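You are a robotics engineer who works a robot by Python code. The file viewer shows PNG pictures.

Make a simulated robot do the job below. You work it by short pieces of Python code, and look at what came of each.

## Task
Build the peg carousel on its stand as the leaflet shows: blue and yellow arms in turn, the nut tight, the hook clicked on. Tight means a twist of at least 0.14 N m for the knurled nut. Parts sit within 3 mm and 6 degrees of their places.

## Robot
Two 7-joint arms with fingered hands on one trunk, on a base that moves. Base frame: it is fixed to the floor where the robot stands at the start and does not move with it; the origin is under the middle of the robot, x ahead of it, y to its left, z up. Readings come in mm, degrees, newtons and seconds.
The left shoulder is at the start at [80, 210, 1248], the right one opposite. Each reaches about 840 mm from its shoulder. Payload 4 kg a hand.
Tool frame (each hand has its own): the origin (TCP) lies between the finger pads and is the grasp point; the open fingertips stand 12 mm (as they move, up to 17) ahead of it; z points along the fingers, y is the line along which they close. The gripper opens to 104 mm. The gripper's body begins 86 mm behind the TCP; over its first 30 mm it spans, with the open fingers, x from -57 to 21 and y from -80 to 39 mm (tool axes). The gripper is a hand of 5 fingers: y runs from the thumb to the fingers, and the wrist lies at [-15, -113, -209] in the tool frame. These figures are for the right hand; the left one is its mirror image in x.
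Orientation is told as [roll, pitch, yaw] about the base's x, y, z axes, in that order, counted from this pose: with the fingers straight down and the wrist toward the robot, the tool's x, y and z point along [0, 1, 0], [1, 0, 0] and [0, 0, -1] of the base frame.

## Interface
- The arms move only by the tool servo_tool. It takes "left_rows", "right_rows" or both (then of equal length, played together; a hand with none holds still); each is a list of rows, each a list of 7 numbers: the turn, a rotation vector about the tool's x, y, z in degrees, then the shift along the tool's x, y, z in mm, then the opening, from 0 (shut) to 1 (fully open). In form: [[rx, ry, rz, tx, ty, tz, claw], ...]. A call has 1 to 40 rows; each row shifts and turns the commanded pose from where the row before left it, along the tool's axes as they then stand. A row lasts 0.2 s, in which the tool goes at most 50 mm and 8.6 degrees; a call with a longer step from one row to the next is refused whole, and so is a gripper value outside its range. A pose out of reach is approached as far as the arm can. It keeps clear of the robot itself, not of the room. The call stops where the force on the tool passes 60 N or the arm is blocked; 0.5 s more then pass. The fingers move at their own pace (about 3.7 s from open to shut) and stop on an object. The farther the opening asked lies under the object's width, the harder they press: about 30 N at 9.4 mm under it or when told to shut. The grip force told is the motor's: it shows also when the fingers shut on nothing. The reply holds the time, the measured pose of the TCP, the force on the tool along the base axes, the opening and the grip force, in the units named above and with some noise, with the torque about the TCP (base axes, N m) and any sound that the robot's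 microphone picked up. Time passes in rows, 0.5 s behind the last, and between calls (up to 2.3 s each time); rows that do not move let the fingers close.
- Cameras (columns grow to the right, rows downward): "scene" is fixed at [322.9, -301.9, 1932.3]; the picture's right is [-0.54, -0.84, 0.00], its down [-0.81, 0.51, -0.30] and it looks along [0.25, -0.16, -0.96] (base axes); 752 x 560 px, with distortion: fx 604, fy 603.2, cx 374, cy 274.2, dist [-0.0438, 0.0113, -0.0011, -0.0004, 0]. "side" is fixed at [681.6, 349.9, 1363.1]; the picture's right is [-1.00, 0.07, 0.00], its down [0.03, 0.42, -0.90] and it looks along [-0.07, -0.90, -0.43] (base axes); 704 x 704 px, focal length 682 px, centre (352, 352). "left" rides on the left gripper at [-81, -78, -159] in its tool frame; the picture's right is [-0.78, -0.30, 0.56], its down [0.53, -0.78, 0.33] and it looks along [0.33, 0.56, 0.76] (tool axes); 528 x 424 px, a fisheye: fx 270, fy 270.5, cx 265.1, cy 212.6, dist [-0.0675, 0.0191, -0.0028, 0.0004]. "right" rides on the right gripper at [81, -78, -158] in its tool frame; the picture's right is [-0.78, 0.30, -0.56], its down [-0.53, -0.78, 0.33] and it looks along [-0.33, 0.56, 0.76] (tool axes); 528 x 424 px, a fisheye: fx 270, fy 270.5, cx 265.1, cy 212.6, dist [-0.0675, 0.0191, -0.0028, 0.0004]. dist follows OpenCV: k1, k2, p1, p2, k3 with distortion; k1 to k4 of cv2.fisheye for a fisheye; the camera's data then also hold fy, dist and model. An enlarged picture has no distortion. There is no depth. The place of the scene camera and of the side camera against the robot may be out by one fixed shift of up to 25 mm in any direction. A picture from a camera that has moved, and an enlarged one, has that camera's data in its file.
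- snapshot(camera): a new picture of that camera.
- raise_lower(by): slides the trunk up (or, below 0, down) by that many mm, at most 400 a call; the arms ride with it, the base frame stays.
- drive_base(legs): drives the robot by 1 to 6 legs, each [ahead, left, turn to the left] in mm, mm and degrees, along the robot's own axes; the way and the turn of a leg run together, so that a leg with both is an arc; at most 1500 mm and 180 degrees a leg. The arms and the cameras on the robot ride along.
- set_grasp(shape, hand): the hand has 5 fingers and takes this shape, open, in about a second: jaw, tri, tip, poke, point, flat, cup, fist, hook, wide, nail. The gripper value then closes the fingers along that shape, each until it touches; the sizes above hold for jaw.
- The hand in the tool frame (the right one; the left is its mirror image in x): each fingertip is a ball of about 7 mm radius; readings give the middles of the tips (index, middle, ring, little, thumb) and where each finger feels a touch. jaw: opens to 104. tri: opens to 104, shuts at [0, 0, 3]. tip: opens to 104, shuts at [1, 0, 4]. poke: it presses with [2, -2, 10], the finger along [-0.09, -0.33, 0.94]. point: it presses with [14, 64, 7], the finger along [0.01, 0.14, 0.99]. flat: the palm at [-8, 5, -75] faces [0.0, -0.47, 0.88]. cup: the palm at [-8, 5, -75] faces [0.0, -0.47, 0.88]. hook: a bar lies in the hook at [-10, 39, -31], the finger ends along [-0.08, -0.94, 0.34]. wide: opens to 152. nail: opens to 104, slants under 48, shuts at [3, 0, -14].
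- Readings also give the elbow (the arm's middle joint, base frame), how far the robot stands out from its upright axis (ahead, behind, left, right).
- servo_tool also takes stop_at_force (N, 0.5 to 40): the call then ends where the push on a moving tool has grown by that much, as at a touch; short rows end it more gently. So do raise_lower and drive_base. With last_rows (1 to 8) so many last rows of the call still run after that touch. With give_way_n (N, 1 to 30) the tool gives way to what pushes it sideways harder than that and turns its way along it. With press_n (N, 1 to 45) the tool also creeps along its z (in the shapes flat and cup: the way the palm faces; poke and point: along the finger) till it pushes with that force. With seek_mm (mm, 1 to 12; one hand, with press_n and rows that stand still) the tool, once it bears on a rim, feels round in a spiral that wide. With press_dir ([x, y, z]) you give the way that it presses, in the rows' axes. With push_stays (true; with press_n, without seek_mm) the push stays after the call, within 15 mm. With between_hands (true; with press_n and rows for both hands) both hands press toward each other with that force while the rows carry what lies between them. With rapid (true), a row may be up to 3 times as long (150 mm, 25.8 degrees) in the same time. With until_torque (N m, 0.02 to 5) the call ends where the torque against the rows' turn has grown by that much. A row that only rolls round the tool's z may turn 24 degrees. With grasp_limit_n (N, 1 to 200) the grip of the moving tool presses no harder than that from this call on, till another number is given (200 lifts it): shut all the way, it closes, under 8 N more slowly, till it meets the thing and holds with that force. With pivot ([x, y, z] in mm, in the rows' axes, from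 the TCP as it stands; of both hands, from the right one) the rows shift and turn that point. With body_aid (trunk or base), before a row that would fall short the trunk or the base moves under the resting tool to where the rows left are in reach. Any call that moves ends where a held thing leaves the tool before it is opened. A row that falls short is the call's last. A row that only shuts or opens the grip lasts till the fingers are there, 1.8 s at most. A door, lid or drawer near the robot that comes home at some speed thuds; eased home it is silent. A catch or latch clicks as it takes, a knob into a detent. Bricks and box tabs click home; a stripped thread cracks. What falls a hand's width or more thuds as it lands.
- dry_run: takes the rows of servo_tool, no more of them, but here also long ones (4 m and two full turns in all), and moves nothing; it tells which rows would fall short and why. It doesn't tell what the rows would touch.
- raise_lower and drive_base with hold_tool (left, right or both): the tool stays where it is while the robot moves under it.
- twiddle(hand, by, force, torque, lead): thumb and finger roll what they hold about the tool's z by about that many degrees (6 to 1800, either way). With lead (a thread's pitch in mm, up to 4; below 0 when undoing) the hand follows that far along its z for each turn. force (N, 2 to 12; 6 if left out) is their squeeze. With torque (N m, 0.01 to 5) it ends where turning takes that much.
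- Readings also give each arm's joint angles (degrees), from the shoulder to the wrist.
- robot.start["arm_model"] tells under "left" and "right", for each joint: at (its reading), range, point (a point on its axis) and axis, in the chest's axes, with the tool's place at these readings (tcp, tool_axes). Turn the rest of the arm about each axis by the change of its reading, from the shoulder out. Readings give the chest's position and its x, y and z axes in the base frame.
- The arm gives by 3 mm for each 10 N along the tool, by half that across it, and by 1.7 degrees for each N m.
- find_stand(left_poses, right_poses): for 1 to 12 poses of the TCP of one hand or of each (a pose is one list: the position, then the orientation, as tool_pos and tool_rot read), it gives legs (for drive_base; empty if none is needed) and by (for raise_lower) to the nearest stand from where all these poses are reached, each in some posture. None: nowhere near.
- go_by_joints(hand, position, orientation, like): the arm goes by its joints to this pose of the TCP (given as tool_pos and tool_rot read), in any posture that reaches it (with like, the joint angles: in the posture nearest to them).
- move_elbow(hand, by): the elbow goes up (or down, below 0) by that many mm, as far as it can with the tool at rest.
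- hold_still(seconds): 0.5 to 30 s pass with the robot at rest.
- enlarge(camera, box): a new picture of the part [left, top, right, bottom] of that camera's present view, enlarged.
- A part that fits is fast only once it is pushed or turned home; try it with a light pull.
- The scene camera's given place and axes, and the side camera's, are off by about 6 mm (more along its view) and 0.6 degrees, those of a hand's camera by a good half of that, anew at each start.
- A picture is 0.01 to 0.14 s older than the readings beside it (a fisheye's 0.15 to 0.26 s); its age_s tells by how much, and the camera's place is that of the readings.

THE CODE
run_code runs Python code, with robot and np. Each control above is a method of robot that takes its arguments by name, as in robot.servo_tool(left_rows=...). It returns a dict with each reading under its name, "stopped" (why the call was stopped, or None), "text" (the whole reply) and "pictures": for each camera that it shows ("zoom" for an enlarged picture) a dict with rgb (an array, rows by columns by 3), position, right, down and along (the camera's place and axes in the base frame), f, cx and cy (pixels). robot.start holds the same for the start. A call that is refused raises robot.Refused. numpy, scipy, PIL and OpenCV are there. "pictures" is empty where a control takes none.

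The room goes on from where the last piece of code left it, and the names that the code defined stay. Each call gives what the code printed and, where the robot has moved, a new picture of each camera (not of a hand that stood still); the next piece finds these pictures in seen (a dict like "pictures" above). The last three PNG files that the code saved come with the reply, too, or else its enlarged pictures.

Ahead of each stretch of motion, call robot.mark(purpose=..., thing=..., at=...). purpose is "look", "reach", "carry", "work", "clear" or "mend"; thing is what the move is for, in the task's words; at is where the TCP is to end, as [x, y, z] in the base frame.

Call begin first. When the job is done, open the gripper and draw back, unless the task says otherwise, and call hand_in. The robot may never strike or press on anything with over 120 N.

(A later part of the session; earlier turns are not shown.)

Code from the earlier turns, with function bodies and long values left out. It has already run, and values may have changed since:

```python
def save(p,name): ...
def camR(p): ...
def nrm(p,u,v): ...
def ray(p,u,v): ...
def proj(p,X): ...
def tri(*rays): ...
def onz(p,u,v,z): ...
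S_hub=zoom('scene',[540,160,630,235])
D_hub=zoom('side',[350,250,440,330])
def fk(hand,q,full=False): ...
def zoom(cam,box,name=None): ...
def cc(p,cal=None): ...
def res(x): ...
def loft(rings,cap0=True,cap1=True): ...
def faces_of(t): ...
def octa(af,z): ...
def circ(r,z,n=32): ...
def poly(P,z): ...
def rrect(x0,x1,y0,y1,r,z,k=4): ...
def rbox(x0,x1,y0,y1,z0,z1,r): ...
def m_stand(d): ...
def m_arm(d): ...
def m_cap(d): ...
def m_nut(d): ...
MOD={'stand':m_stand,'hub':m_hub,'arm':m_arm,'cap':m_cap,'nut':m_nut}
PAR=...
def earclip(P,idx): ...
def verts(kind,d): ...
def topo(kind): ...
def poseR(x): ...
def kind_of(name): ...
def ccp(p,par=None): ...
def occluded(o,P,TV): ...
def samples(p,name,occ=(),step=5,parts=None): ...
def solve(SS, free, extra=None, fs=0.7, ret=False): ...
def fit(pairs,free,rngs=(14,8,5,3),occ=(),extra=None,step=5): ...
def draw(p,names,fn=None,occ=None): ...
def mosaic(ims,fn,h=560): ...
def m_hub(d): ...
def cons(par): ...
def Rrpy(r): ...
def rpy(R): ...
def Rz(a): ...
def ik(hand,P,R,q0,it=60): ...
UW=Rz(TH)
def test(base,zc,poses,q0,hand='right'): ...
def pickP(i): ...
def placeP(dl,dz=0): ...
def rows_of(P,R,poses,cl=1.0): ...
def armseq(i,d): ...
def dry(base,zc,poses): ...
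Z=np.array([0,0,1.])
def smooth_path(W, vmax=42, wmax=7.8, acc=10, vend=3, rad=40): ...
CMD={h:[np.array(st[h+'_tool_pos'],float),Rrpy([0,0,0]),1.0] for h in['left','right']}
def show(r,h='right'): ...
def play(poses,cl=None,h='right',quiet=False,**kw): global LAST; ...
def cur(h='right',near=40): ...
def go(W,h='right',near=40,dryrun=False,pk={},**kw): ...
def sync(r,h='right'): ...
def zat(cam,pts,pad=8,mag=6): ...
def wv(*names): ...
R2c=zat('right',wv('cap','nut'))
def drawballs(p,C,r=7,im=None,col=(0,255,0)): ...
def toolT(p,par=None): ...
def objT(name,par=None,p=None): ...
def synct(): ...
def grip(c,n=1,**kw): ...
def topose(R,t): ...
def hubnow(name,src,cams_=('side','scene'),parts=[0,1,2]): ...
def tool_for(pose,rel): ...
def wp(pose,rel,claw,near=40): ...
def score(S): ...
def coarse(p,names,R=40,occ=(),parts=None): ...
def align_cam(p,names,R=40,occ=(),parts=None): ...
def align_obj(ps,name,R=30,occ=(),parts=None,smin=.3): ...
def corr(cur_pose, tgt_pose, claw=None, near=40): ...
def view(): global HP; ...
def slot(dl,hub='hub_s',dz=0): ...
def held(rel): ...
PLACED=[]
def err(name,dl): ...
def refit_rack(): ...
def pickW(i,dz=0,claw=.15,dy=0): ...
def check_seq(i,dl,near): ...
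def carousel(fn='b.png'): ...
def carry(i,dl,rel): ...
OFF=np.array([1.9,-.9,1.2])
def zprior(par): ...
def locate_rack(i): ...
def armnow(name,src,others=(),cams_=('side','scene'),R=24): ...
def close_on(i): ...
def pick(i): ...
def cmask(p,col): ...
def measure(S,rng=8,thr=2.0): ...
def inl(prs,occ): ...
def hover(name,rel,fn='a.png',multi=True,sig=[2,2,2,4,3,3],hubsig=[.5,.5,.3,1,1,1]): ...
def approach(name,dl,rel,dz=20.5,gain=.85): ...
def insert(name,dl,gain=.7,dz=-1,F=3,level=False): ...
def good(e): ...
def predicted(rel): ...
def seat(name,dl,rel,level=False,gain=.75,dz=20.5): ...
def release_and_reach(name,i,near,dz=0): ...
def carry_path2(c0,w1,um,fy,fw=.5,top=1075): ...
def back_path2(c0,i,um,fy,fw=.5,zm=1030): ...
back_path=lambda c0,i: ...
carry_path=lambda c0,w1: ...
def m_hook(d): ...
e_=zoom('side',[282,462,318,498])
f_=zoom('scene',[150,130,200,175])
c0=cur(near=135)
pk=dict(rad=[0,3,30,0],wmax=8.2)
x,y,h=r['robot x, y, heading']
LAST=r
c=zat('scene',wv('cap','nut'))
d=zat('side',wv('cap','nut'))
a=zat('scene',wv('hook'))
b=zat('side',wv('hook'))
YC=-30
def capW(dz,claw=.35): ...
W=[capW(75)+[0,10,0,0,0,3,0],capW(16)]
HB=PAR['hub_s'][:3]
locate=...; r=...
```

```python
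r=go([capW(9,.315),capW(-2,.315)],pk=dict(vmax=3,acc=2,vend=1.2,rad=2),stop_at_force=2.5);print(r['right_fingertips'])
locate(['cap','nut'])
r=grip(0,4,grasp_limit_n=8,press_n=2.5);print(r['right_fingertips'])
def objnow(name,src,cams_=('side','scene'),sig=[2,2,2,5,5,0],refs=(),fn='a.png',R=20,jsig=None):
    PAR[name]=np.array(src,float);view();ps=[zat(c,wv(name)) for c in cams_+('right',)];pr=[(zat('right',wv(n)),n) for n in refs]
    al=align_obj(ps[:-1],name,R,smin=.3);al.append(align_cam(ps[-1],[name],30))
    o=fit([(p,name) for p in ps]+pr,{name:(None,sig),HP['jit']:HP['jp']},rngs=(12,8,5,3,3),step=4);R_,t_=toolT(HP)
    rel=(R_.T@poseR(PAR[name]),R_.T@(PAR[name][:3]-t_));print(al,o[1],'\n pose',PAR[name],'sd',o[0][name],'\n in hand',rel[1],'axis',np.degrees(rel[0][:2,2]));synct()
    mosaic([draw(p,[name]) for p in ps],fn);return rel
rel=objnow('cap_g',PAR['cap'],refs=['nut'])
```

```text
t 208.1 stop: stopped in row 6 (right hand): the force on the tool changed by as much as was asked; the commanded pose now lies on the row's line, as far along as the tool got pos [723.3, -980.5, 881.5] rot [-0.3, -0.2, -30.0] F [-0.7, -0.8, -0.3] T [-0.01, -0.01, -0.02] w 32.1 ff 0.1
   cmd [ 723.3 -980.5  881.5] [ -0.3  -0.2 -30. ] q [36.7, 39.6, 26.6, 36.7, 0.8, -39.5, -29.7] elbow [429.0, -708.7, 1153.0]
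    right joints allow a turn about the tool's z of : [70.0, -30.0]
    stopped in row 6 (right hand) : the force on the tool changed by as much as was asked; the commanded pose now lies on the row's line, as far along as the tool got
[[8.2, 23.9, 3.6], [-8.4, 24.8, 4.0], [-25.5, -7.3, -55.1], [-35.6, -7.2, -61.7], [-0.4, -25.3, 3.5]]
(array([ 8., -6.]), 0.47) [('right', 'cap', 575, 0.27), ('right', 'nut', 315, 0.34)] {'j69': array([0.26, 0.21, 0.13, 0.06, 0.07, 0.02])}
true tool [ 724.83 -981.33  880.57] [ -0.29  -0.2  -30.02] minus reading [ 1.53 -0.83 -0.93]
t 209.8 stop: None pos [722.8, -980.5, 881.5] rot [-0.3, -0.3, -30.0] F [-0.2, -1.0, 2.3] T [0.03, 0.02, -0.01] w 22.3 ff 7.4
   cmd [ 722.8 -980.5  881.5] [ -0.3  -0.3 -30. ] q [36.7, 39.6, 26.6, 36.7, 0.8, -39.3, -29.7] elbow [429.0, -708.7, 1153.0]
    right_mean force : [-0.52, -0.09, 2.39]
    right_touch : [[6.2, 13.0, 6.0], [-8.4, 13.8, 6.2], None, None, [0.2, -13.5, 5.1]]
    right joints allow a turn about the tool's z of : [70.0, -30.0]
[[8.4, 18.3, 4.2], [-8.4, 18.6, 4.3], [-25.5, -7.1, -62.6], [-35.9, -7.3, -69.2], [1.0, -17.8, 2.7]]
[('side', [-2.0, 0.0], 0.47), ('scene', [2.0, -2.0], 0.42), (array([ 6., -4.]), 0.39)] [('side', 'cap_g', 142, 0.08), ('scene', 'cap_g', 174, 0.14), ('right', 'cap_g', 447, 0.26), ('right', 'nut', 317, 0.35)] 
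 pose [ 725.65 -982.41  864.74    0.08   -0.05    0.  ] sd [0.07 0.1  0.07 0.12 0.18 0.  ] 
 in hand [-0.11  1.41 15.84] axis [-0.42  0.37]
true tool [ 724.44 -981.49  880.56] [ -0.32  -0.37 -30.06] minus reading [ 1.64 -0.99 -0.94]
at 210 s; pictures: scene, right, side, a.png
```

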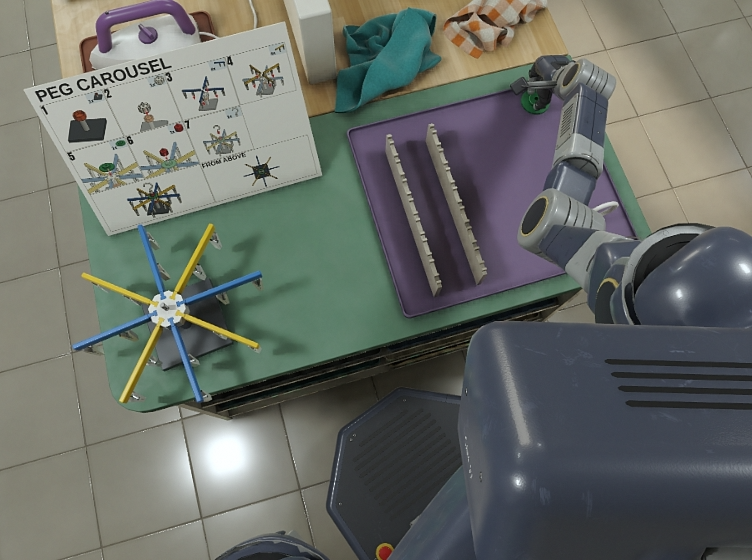

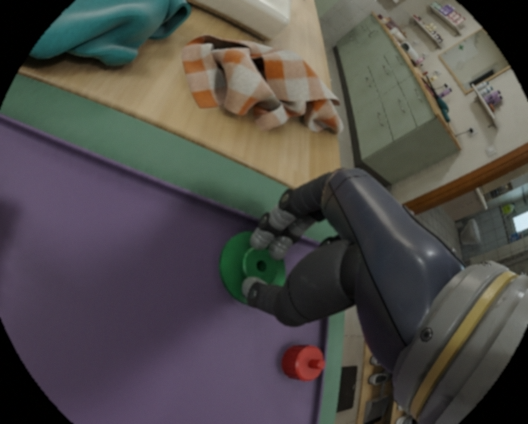

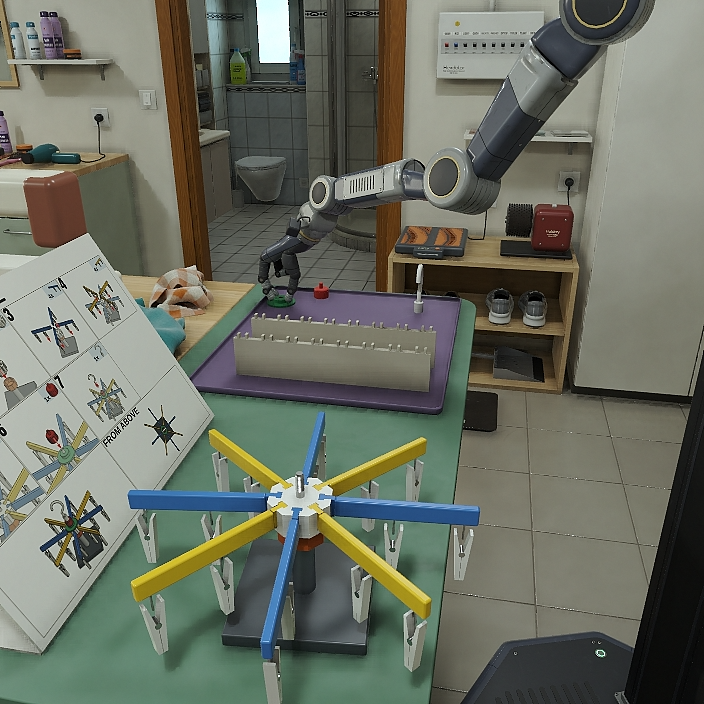

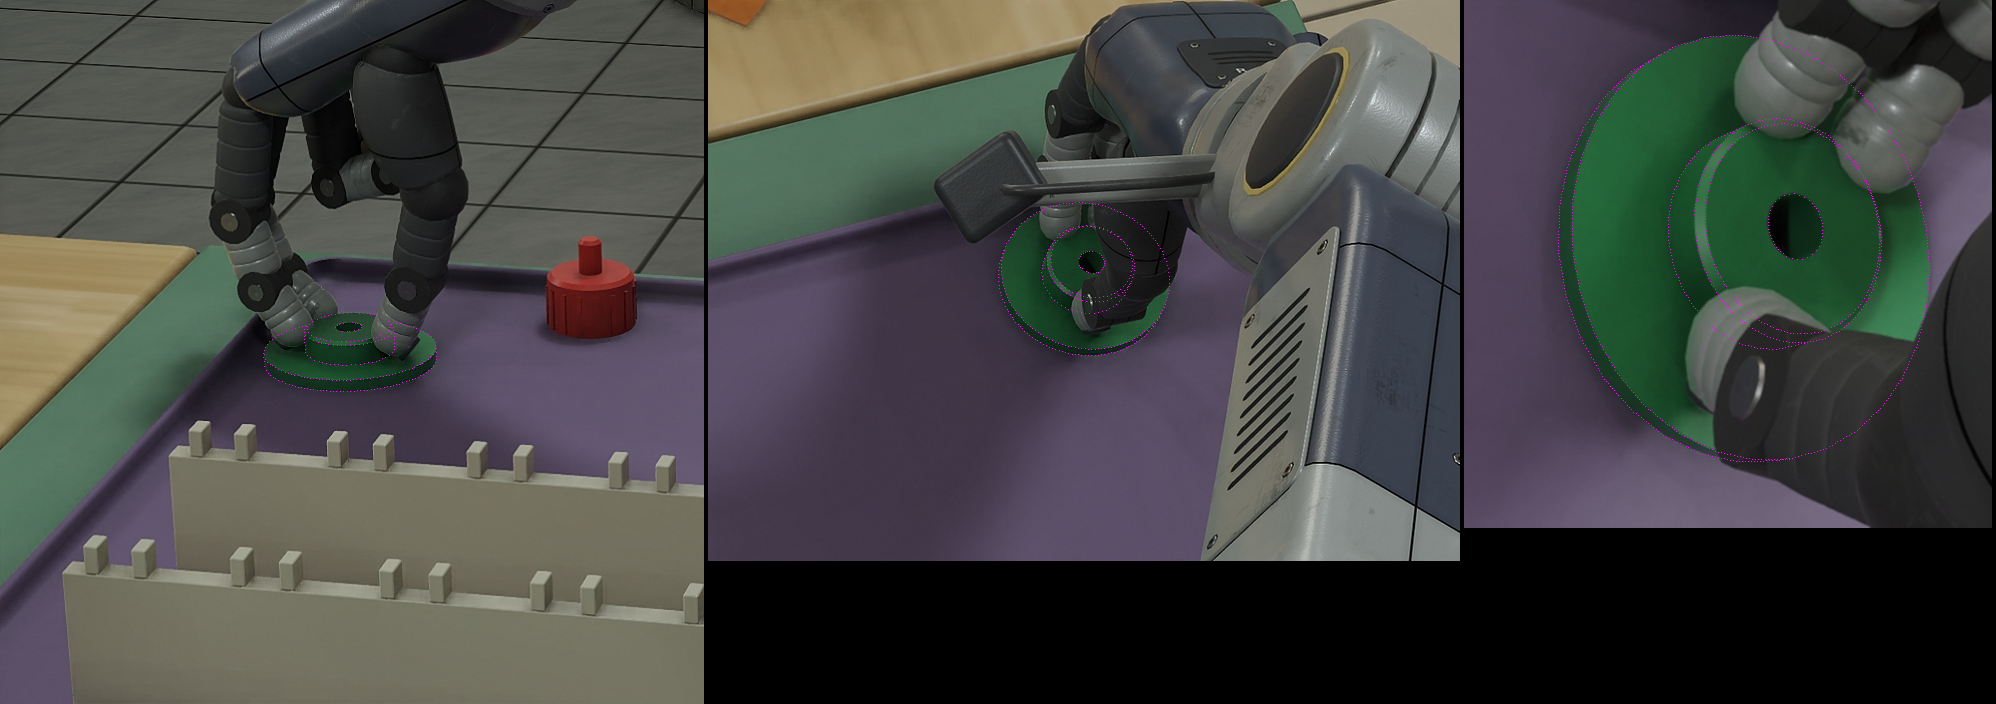

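```python
robot.mark(purpose='carry',thing='cap',at=(HB+[0,0,16]).tolist())
P,R,_=CMD['right']
r=play([(P+Z*z,R) for z in (1.5,4,6.5,8,8,8,8)]);print(r['right_fingertips'])
rel1=objnow('cap_l',PAR['cap_g']+[0,0,7.5,0,0,0],refs=['nut'])
```

```text
t 211.3 stop: stopped in row 6 (right hand): the held thing left the tool; the commanded pose is now the measured one pos [724.8, -979.9, 887.7] rot [-0.3, -0.2, -30.0] F [-0.7, 0.0, 1.2] T [-0.03, -0.01, 0.02] w 10.1 ff 0.1
   cmd [ 724.8 -979.9  887.7] [ -0.3  -0.2 -30. ] q [36.3, 39.3, 26.5, 38.7, 0.6, -41.0, -29.2] elbow [428.2, -707.1, 1155.3]
    right_mean force : [0.3, 0.04, 0.27]
    right_touch : [None, [-9.6, 8.6, 11.5], None, None, None]
    right joints allow a turn about the tool's z of : [70.0, -40.0]
    stopped in row 6 (right hand) : the held thing left the tool; the commanded pose is now the measured one
[[9.1, 11.2, 3.5], [-8.3, 10.2, 3.2], [-25.8, -6.6, -57.2], [-36.9, -8.0, -63.7], [-0.2, -11.0, 2.5]]
[('side', [4.0, 20.0], 0.47), ('scene', [-6.0, 14.0], 0.43), (array([  4., -18.]), 0.42)] [('side', 'cap_l', 146, 0.09), ('scene', 'cap_l', 208, 0.16), ('right', 'cap_l', 378, 0.27), ('right', 'nut', 317, 0.38)] 
 pose [ 724.96 -981.89  864.72    0.07   -0.14    0.  ] sd [0.07 0.09 0.08 0.13 0.18 0.  ] 
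 in hand [-0.51  0.58 22.34] axis [-0.4   0.19]
true tool [ 724.68 -981.02  887.06] [ -0.27  -0.28 -30.05] minus reading [-0.12 -1.12 -0.64]
at 211 s; pictures: scene, right, side, a.png
```

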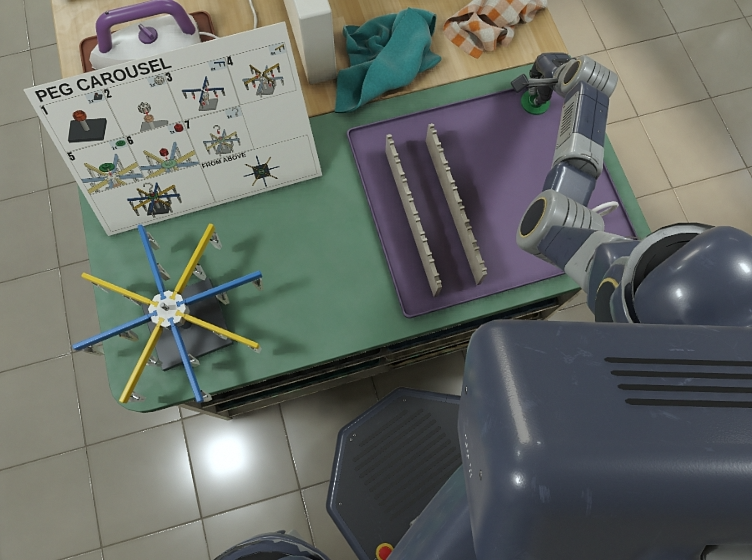

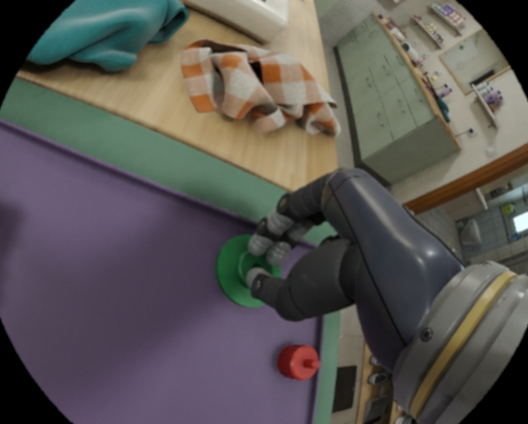

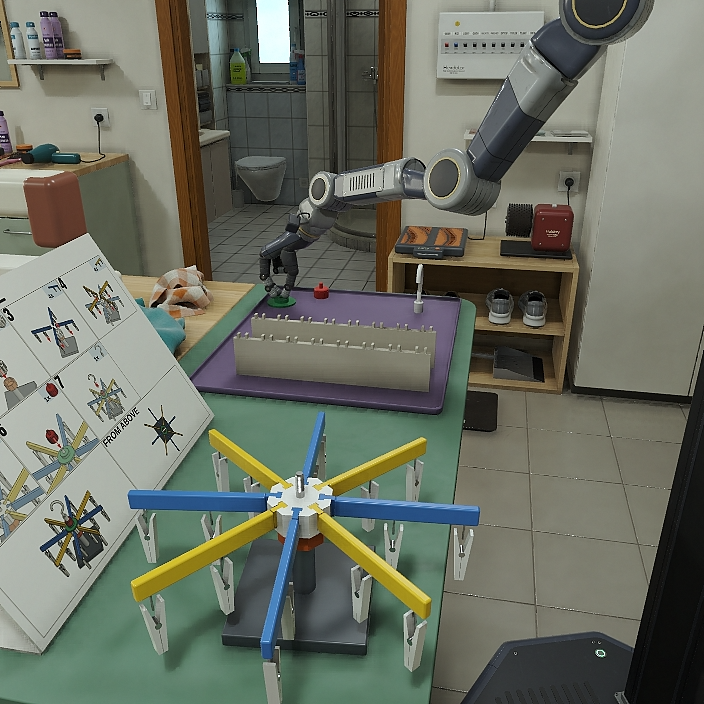

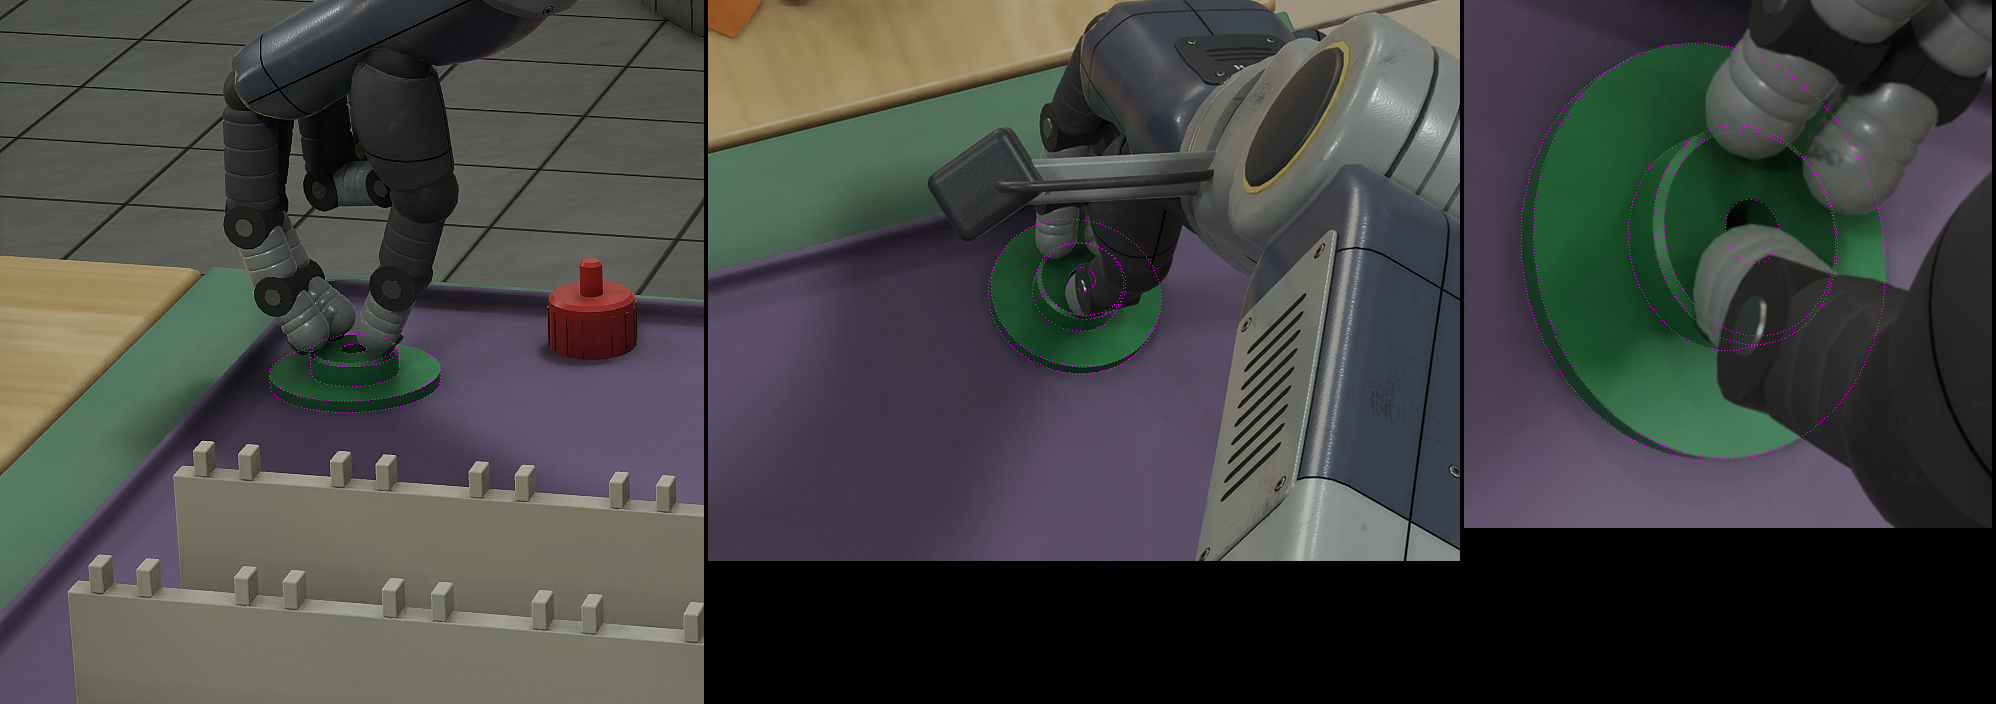

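```python
PAR['cap']=PAR['cap_l']*[1,1,1,0,0,0]
robot.mark(purpose='mend',thing='cap',at=(PAR['cap'][:3]+[0,0,0]).tolist())
P,R,_=CMD['right']
r=play([(P+Z*z,R) for z in (3,8,10)],.25,quiet=True)
r=robot.set_grasp(shape='nail',hand='right');LAST=r;CMD['right'][2]=1.;print(r['right_fingertips'],r['right_grip_width'])
r=grip(.39,2);print(r['right_fingertips'])
locate(['cap','nut'])
```

```text
[[0.9, 58.1, 2.6], [-8.9, -2.2, -45.2], [-24.3, -7.1, -54.7], [-36.5, -8.6, -62.5], [0.1, -59.0, 2.0]] 99.6
t 215.6 stop: None pos [723.6, -978.3, 897.7] rot [-0.3, -0.2, -30.0] F [-0.7, 0.1, -0.8] T [0.02, 0.02, 0.0] w 40.9 ff 0.0
   cmd [ 724.68 -981.02  897.06] [ -0.27  -0.28 -30.05] q [35.6, 38.8, 26.4, 41.5, 0.3, -43.3, -28.3] elbow [427.8, -704.3, 1152.4]
    right_mean force : [-0.16, -0.2, -0.1]
    right joints allow a turn about the tool's z of : [70.0, -40.0]
[[0.7, 27.9, -13.5], [-8.4, -3.4, -47.3], [-24.3, -7.1, -54.7], [-35.9, -8.6, -62.0], [1.4, -28.4, -14.5]]
(array([-4., -6.]), 0.56) [('right', 'cap', 612, 0.24), ('right', 'nut', 282, 1.33)] {'j72': array([0.29, 0.23, 0.13, 0.06, 0.07, 0.03])}
true tool [ 724.8  -980.23  897.88] [ -0.33  -0.21 -29.88] minus reading [ 1.2  -1.93  0.18]
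at 216 s; pictures: scene, right, side, a.png
```

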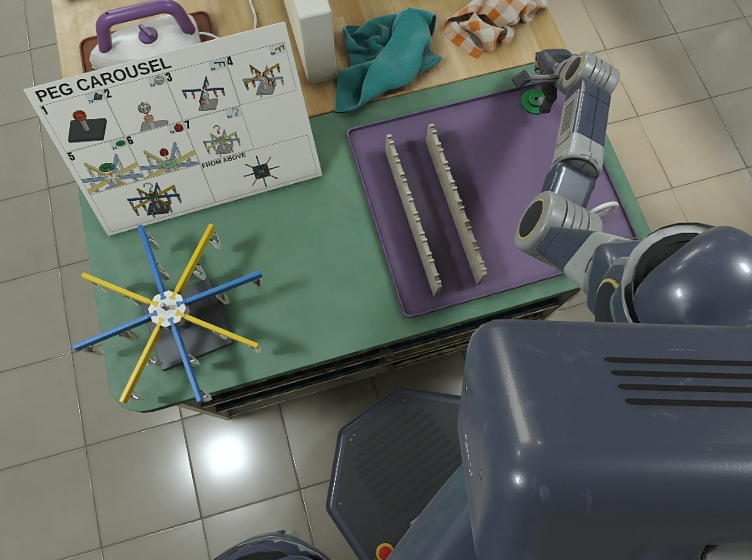

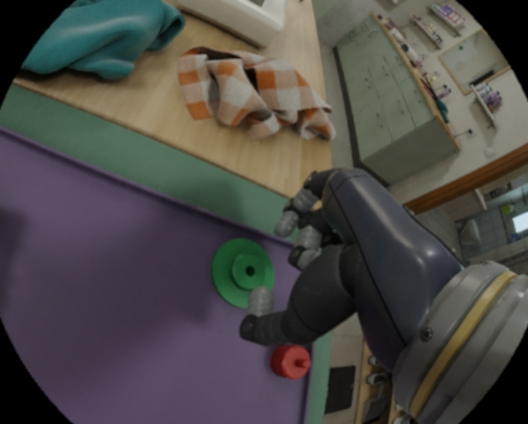

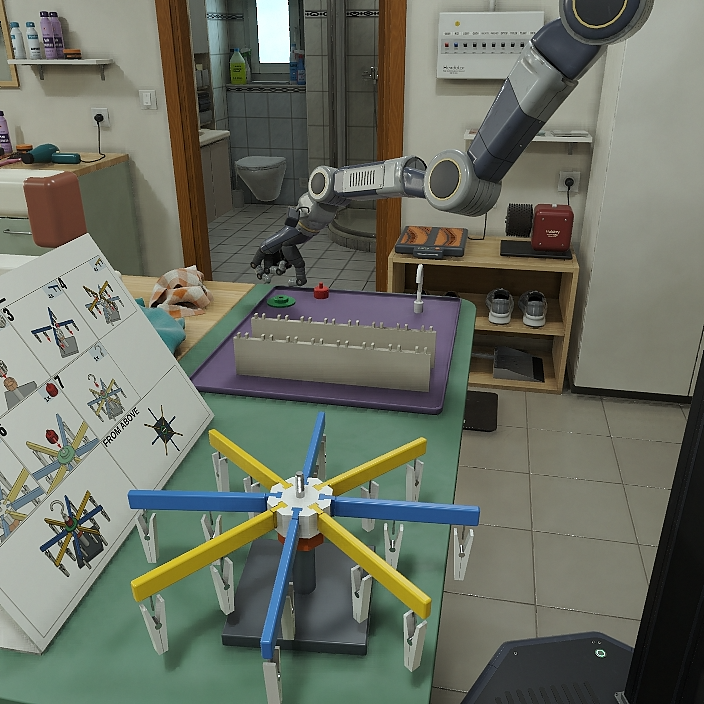

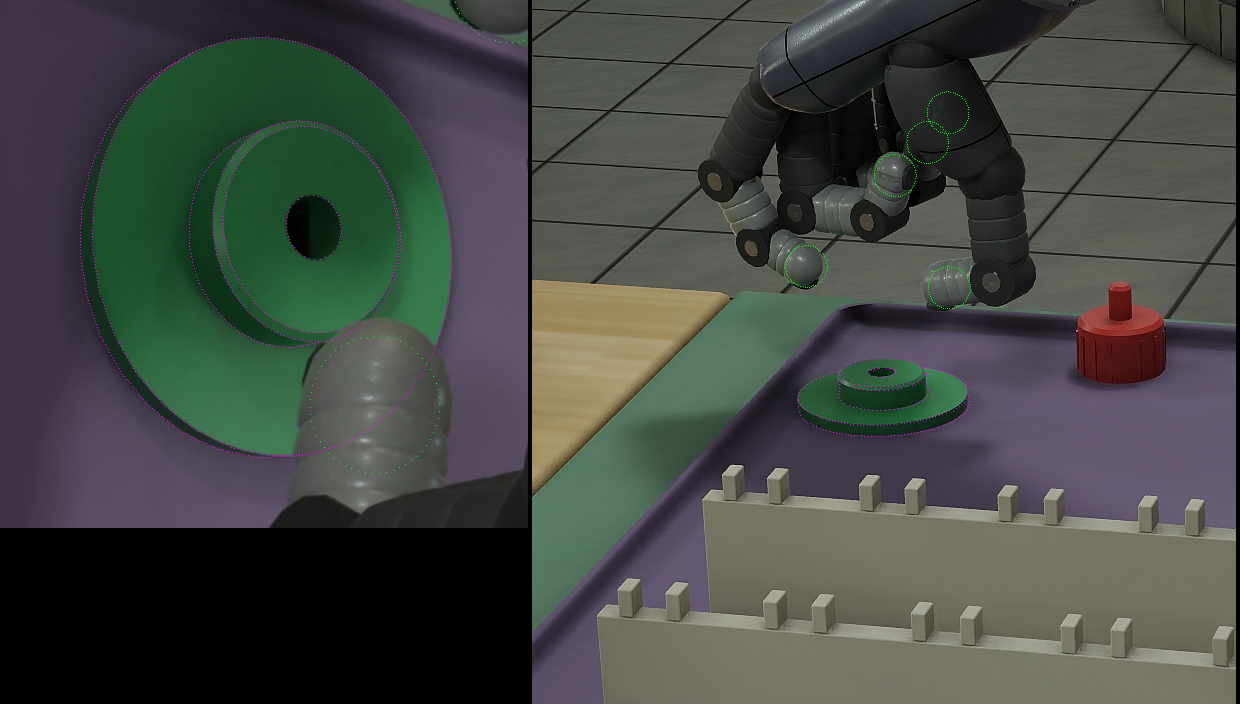

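```python
R_,t_=toolT(HP);tips=np.array(LAST['right_fingertips'])@R_.T+t_
c=zat('side',tips[[0,4]],14,mag=12);a=zat('right',tips[[0,4]],22)
mosaic([c['rgb'],a['rgb']],'a.png')
```

```text
at 216 s; pictures: a.png
```

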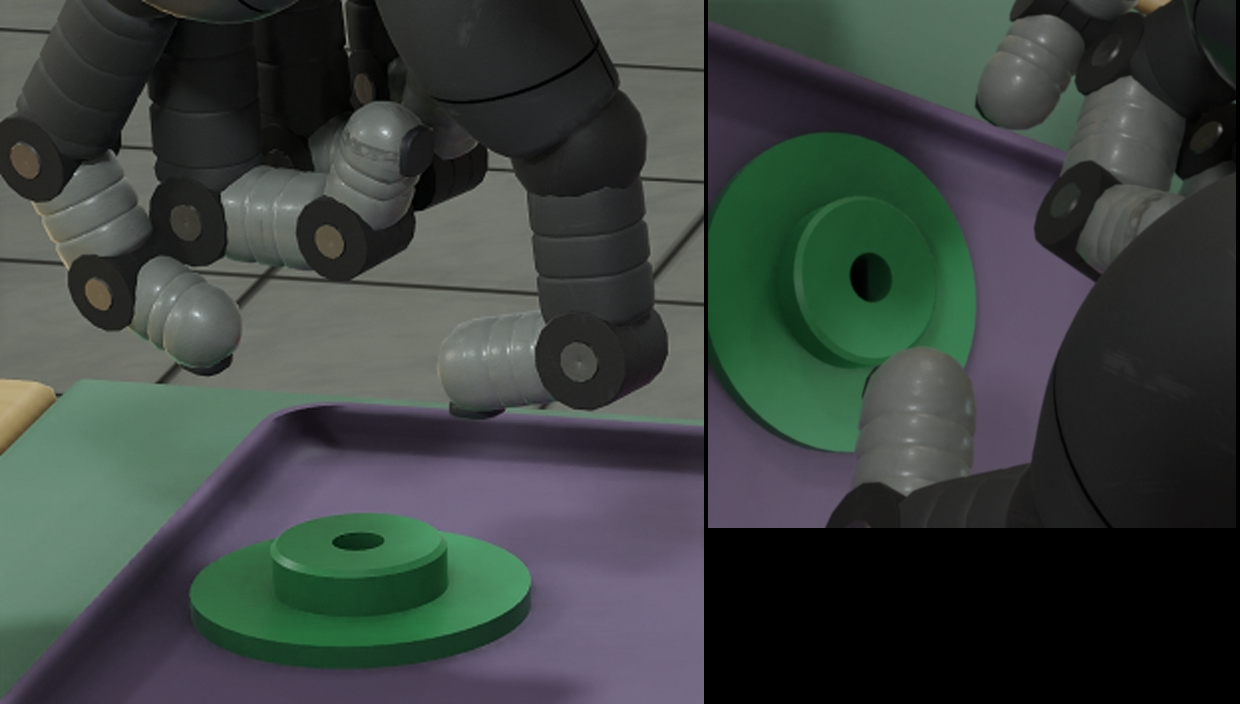

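```python
def capN(dz,claw=.39): return np.r_[PAR['cap'][:3]+[0,0,4-5+dz]-Rrpy([0,0,YC])@[1.4,0,0],0,0,YC,claw]
robot.mark(purpose='reach',thing='cap',at=capN(0)[:3].tolist())
r=go([capN(20),capN(4)],pk=dict(vmax=8,acc=4,vend=1.5,rad=4))
locate(['cap','nut']);print(capN(4),r['right_fingertips'])
P,R,_=CMD['right'];d=capN(3)[:3]-P;d[:2]*=.7;d[2]=min(d[2],0)
r=play([(P+d,R)]*5,press_n=3);print(r['right_fingertips'])
locate(['cap','nut']);print(capN(0))
```

```text
t 217.0 stop: None pos [725.1, -982.4, 869.1] rot [0.1, -0.2, -29.9] F [-0.4, 0.1, 0.1] T [-0.01, -0.01, -0.05] w 40.9 ff 0.1
   cmd [ 724.26 -983.11  867.72] [  0.   0. -30.] q [38.4, 41.0, 26.4, 32.0, 1.8, -36.7, -31.4] elbow [428.5, -717.0, 1159.3]
    right joints allow a turn about the tool's z of : [60.0, -30.0]
(array([ -2., -18.]), 0.48) [('right', 'cap', 599, 0.25), ('right', 'nut', 260, 1.11)] {'j73': array([0.26, 0.21, 0.12, 0.06, 0.07, 0.03])}
true tool [ 724.62 -983.41  870.27] [  0.12  -0.21 -29.8 ] minus reading [-0.48 -1.01  1.17]
[ 724.26 -983.11  867.72    0.      0.    -30.      0.39] [[0.7, 27.9, -13.5], [-8.4, -3.4, -47.3], [-24.3, -7.1, -54.7], [-35.9, -8.6, -62.0], [1.4, -28.4, -14.5]]
t 218.4 stop: None pos [724.2, -982.9, 861.6] rot [0.3, -0.5, -29.9] F [-0.2, 0.0, 4.1] T [-0.03, -0.1, -0.02] w 41.0 ff 0.1
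   cmd [ 724.2 -982.9  861.6] [  0.3  -0.5 -29.9] q [39.0, 41.4, 26.4, 29.4, 2.2, -34.5, -32.2] elbow [434.0, -720.9, 1162.7]
    right_mean force : [0.11, 0.18, 1.56]
    right_touch : [[2.1, 34.2, -10.3], None, None, None, [0.6, -27.0, -6.5]]
    right joints allow a turn about the tool's z of : [60.0, -20.0]
[[1.0, 26.5, -14.6], [-8.4, -3.4, -47.3], [-24.3, -7.1, -54.7], [-35.9, -8.6, -62.0], [1.4, -28.4, -14.5]]
(array([  6., -16.]), 0.44) [('right', 'cap', 543, 0.25), ('right', 'nut', 238, 1.01)] {'j74': array([0.27, 0.2 , 0.13, 0.07, 0.08, 0.03])}
true tool [ 724.28 -983.56  861.46] [  0.11  -0.43 -29.81] minus reading [ 0.08 -0.66 -0.14]
[ 724.26 -983.11  863.72    0.      0.    -30.      0.39]
at 218 s; pictures: scene, right, side, a.png
```

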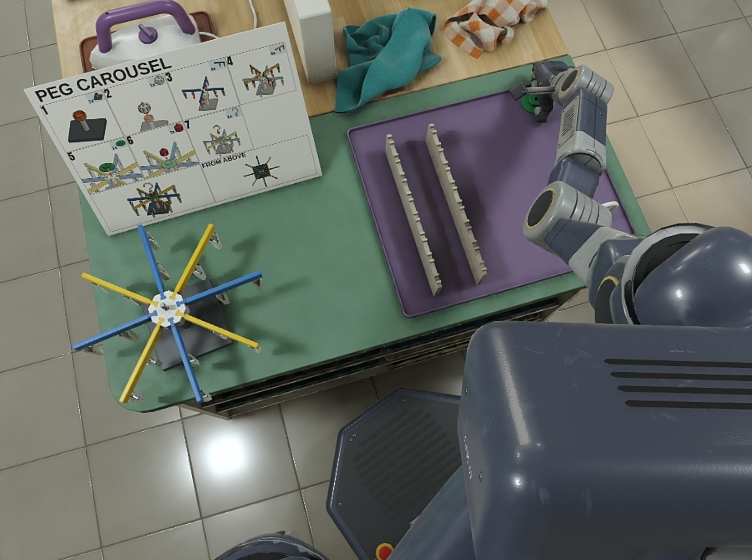

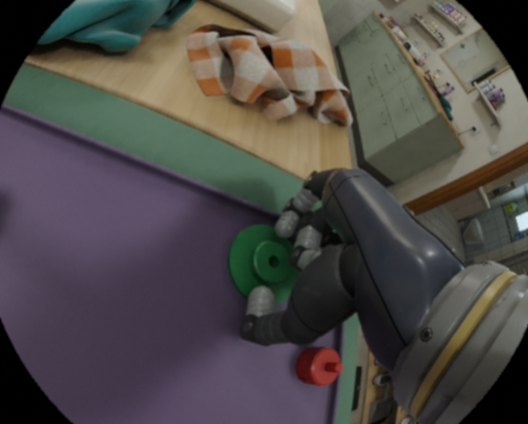

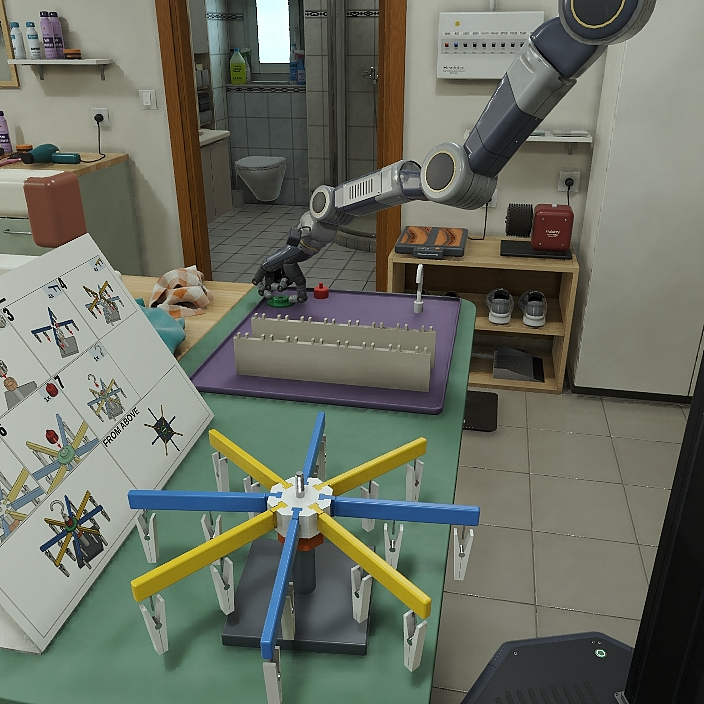

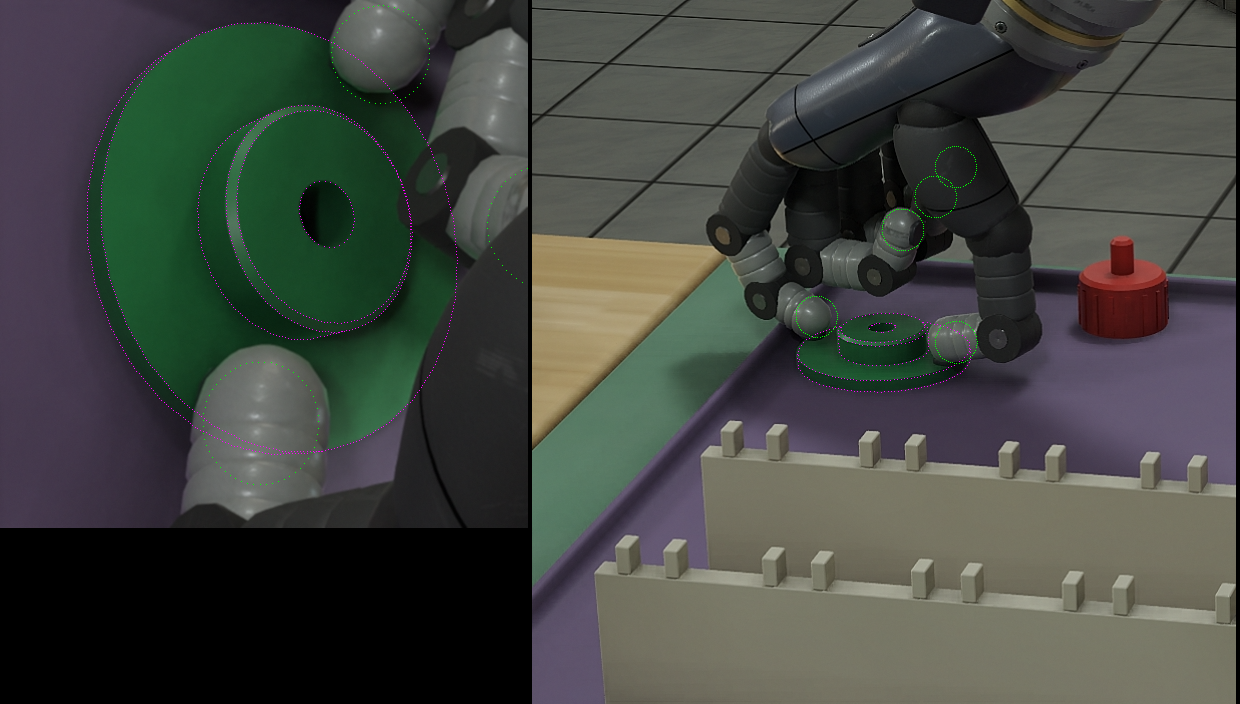

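```python
r=grip(0,7,grasp_limit_n=5,press_n=3);print(r['right_fingertips'])
rel=objnow('cap_g',PAR['cap'],refs=['nut'])
```

```text
t 220.7 stop: None pos [724.0, -984.2, 861.0] rot [0.3, -0.4, -29.9] F [-0.6, -0.4, 2.5] T [-0.02, -0.04, -0.01] w 23.3 ff 5.6
   cmd [ 724.  -984.2  861. ] [  0.3  -0.4 -29.9] q [38.9, 41.4, 26.4, 29.5, 2.1, -34.8, -32.0] elbow [434.0, -720.9, 1162.7]
    right_mean force : [-0.46, -0.65, 3.35]
    right_touch : [[3.2, 13.8, -13.1], None, None, None, [-0.2, -14.2, -10.2]]
    right joints allow a turn about the tool's z of : [60.0, -20.0]
[[3.1, 18.4, -14.7], [-8.8, -2.7, -57.6], [-25.3, -4.6, -64.6], [-35.9, -6.0, -68.5], [2.4, -20.6, -15.3]]
[('side', [-4.0, 0.0], 0.49), ('scene', [-4.0, -2.0], 0.29), (array([  4., -10.]), 0.44)] [('side', 'cap_g', 149, 0.09), ('scene', 'cap_g', 121, 0.13), ('right', 'cap_g', 512, 0.26), ('right', 'nut', 324, 0.29)] 
 pose [ 726.05 -981.06  864.7     0.17   -0.11    0.  ] sd [0.07 0.1  0.08 0.12 0.15 0.  ] 
 in hand [ 3.33 -0.16 -3.27] axis [0.1  0.34]
true tool [ 724.55 -984.01  861.42] [  0.3   -0.35 -30.03] minus reading [0.55 0.19 0.42]
at 221 s; pictures: scene, right, side, a.png
```

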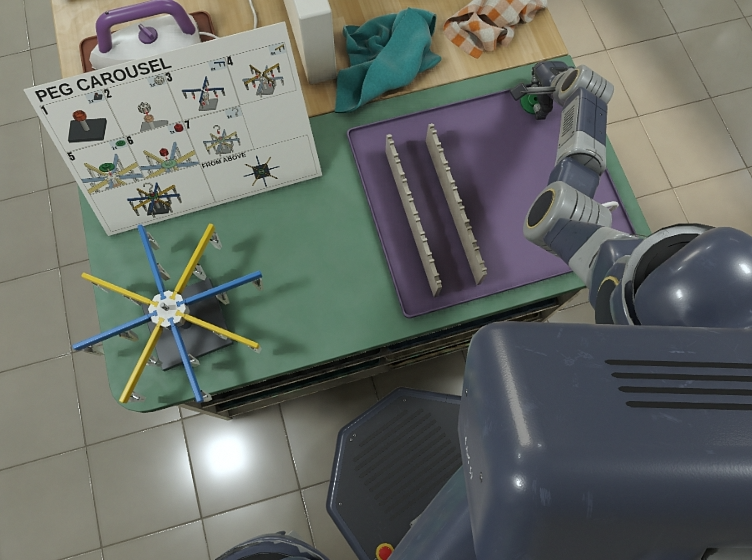

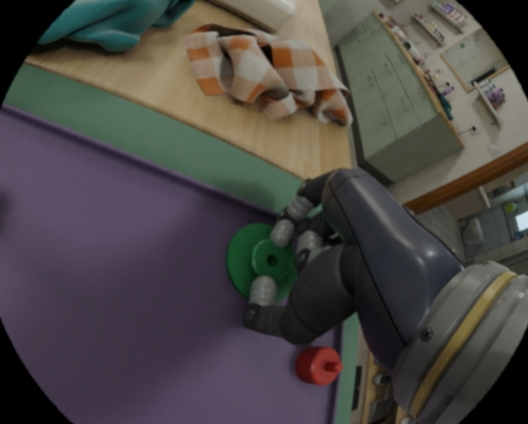

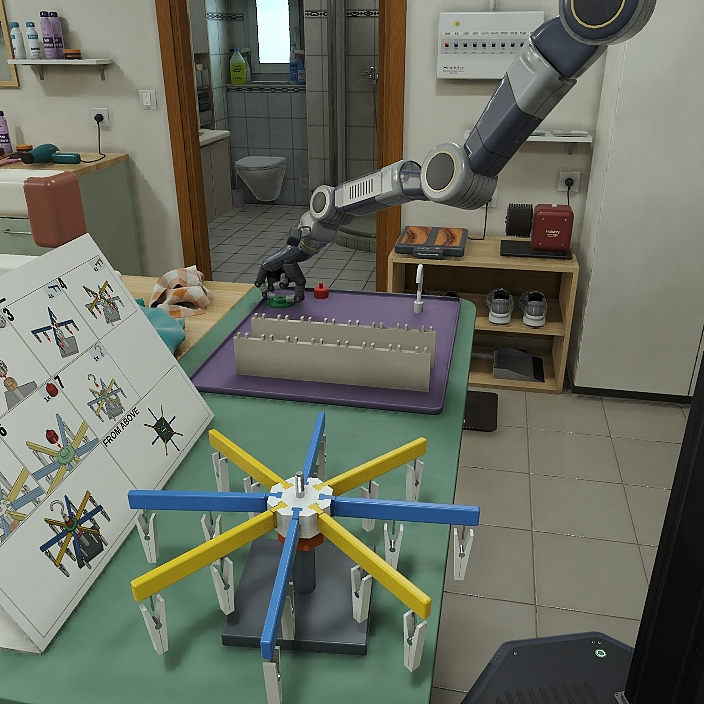

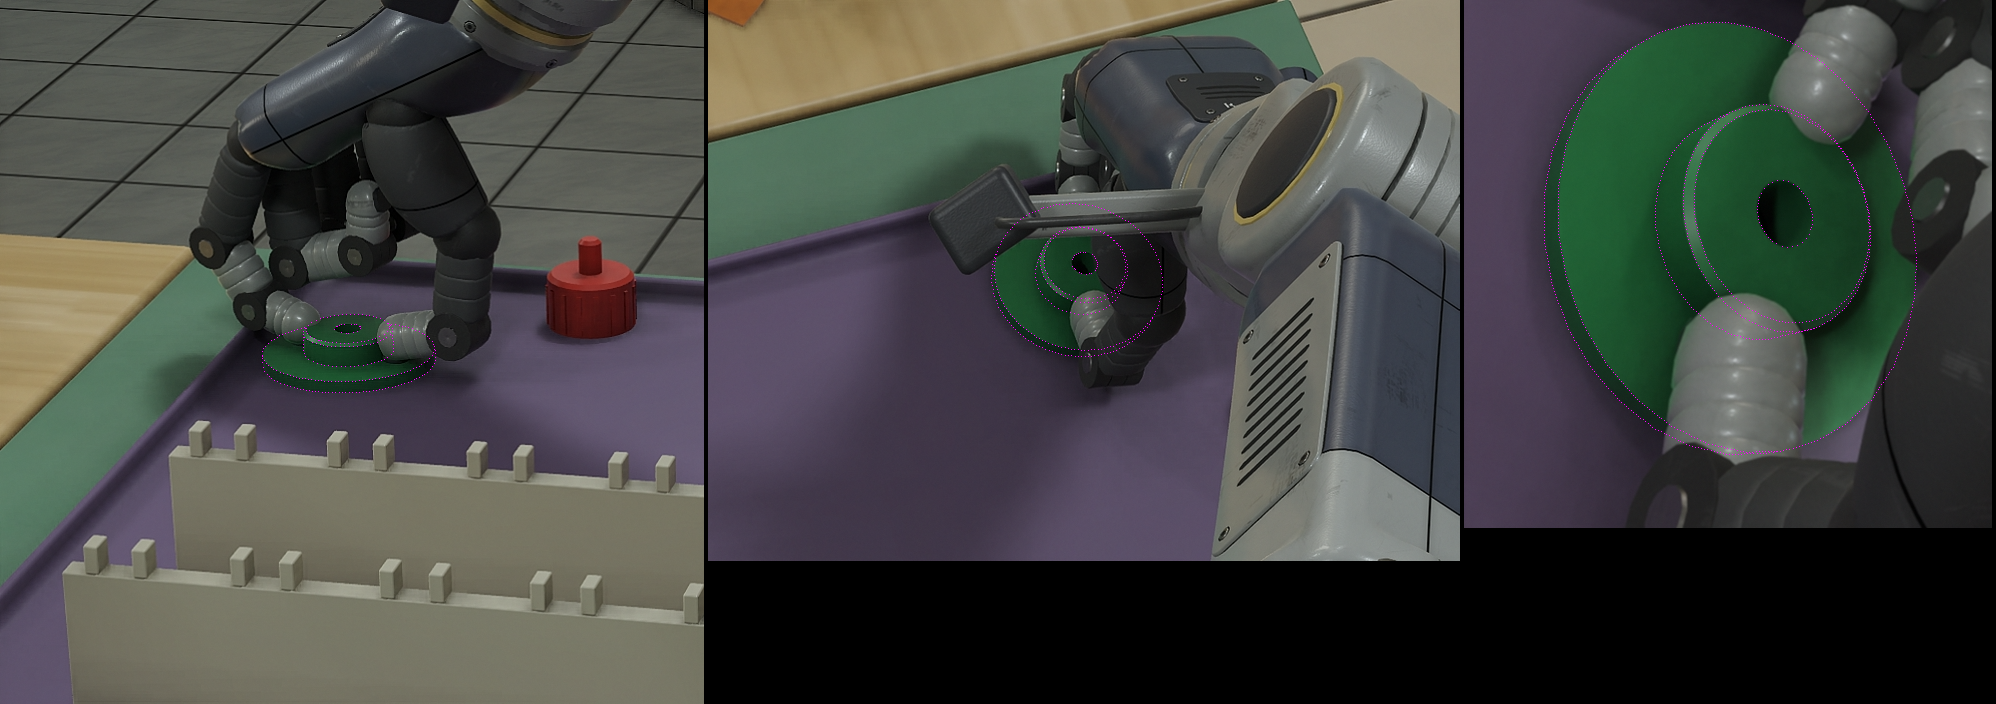

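```python
robot.mark(purpose='carry',thing='cap',at=(HB+[0,0,-3]).tolist())
P,R,_=CMD['right']
r=play([(P+Z*z,R) for z in (3,7,9,9)]);print(r['right_fingertips'])
rel1=objnow('cap_l',PAR['cap_g']+[0,0,7.5*(not r['stopped']),0,0,0],refs=['nut'])
if not r['stopped']:
    r=robot.hold_still(seconds=2);LAST=r;show(r);print(r['right_fingertips'])
    rel1=objnow('cap_l',PAR['cap_l'],refs=['nut'])
```

```text
t 221.6 stop: None pos [725.0, -981.3, 869.0] rot [0.2, -0.2, -29.9] F [0.4, 0.1, 0.0] T [0.03, -0.02, 0.0] w 22.9 ff 5.5
   cmd [ 724.55 -984.01  870.42] [  0.3   -0.35 -30.03] q [38.3, 40.8, 26.3, 32.3, 1.8, -36.8, -31.3] elbow [430.8, -714.8, 1155.1]
    right_touch : [[4.0, 13.4, -12.7], None, None, None, [-0.6, -14.5, -10.8]]
    right joints allow a turn about the tool's z of : [60.0, -30.0]
[[3.1, 18.4, -14.7], [-8.8, -2.7, -57.6], [-25.3, -4.6, -64.6], [-35.9, -6.0, -68.5], [2.4, -20.6, -15.3]]
[('side', [2.0, 4.0], 0.48), ('scene', [-2.0, 4.0], 0.3), (array([ -6., -24.]), 0.38)] [('side', 'cap_l', 148, 0.16), ('scene', 'cap_l', 131, 0.27), ('right', 'cap_l', 491, 0.33), ('right', 'nut', 194, 0.53)] 
 pose [ 725.62 -980.78  871.24   -1.56   -1.08    0.  ] sd [0.08 0.1  0.08 0.14 0.16 0.  ] 
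 in hand [ 3.15  0.07 -2.7 ] axis [ 0.79 -1.68]
true tool [ 723.98 -983.47  868.54] [ -0.02  -0.04 -29.99] minus reading [-1.02 -2.17 -0.46]
t 223.6 stop: None pos [725.1, -981.2, 868.7] rot [0.2, -0.2, -30.0] F [0.2, -1.4, 0.3] T [0.02, 0.01, 0.0] w 22.9 ff 5.4
   cmd [ 723.98 -983.47  868.54] [ -0.02  -0.04 -29.99] q [38.3, 40.8, 26.3, 32.3, 1.9, -36.8, -31.3] elbow [429.1, -718.6, 1157.7]
    right_mean force : [-0.06, -0.08, -0.12]
    right_touch : [[4.4, 13.4, -12.6], None, None, None, [-0.2, -14.2, -10.5]]
[[3.1, 18.4, -14.7], [-8.8, -2.7, -57.6], [-25.3, -4.6, -64.6], [-35.9, -6.0, -68.5], [2.4, -20.6, -15.3]]
[('side', [-2.0, -2.0], 0.52), ('scene', [-2.0, -2.0], 0.29), (array([-10., -18.]), 0.44)] [('side', 'cap_l', 144, 0.1), ('scene', 'cap_l', 128, 0.21), ('right', 'cap_l', 503, 0.28), ('right', 'nut', 194, 0.52)] 
 pose [ 726.37 -980.74  871.73   -1.48   -1.1     0.  ] sd [0.07 0.1  0.08 0.13 0.16 0.  ] 
 in hand [ 3.17  0.14 -2.57] axis [ 0.7  -1.64]
true tool [ 724.68 -983.41  869.17] [ -0.04  -0.04 -29.79] minus reading [-0.42 -2.21  0.47]
at 224 s; pictures: scene, right, side, a.png
```

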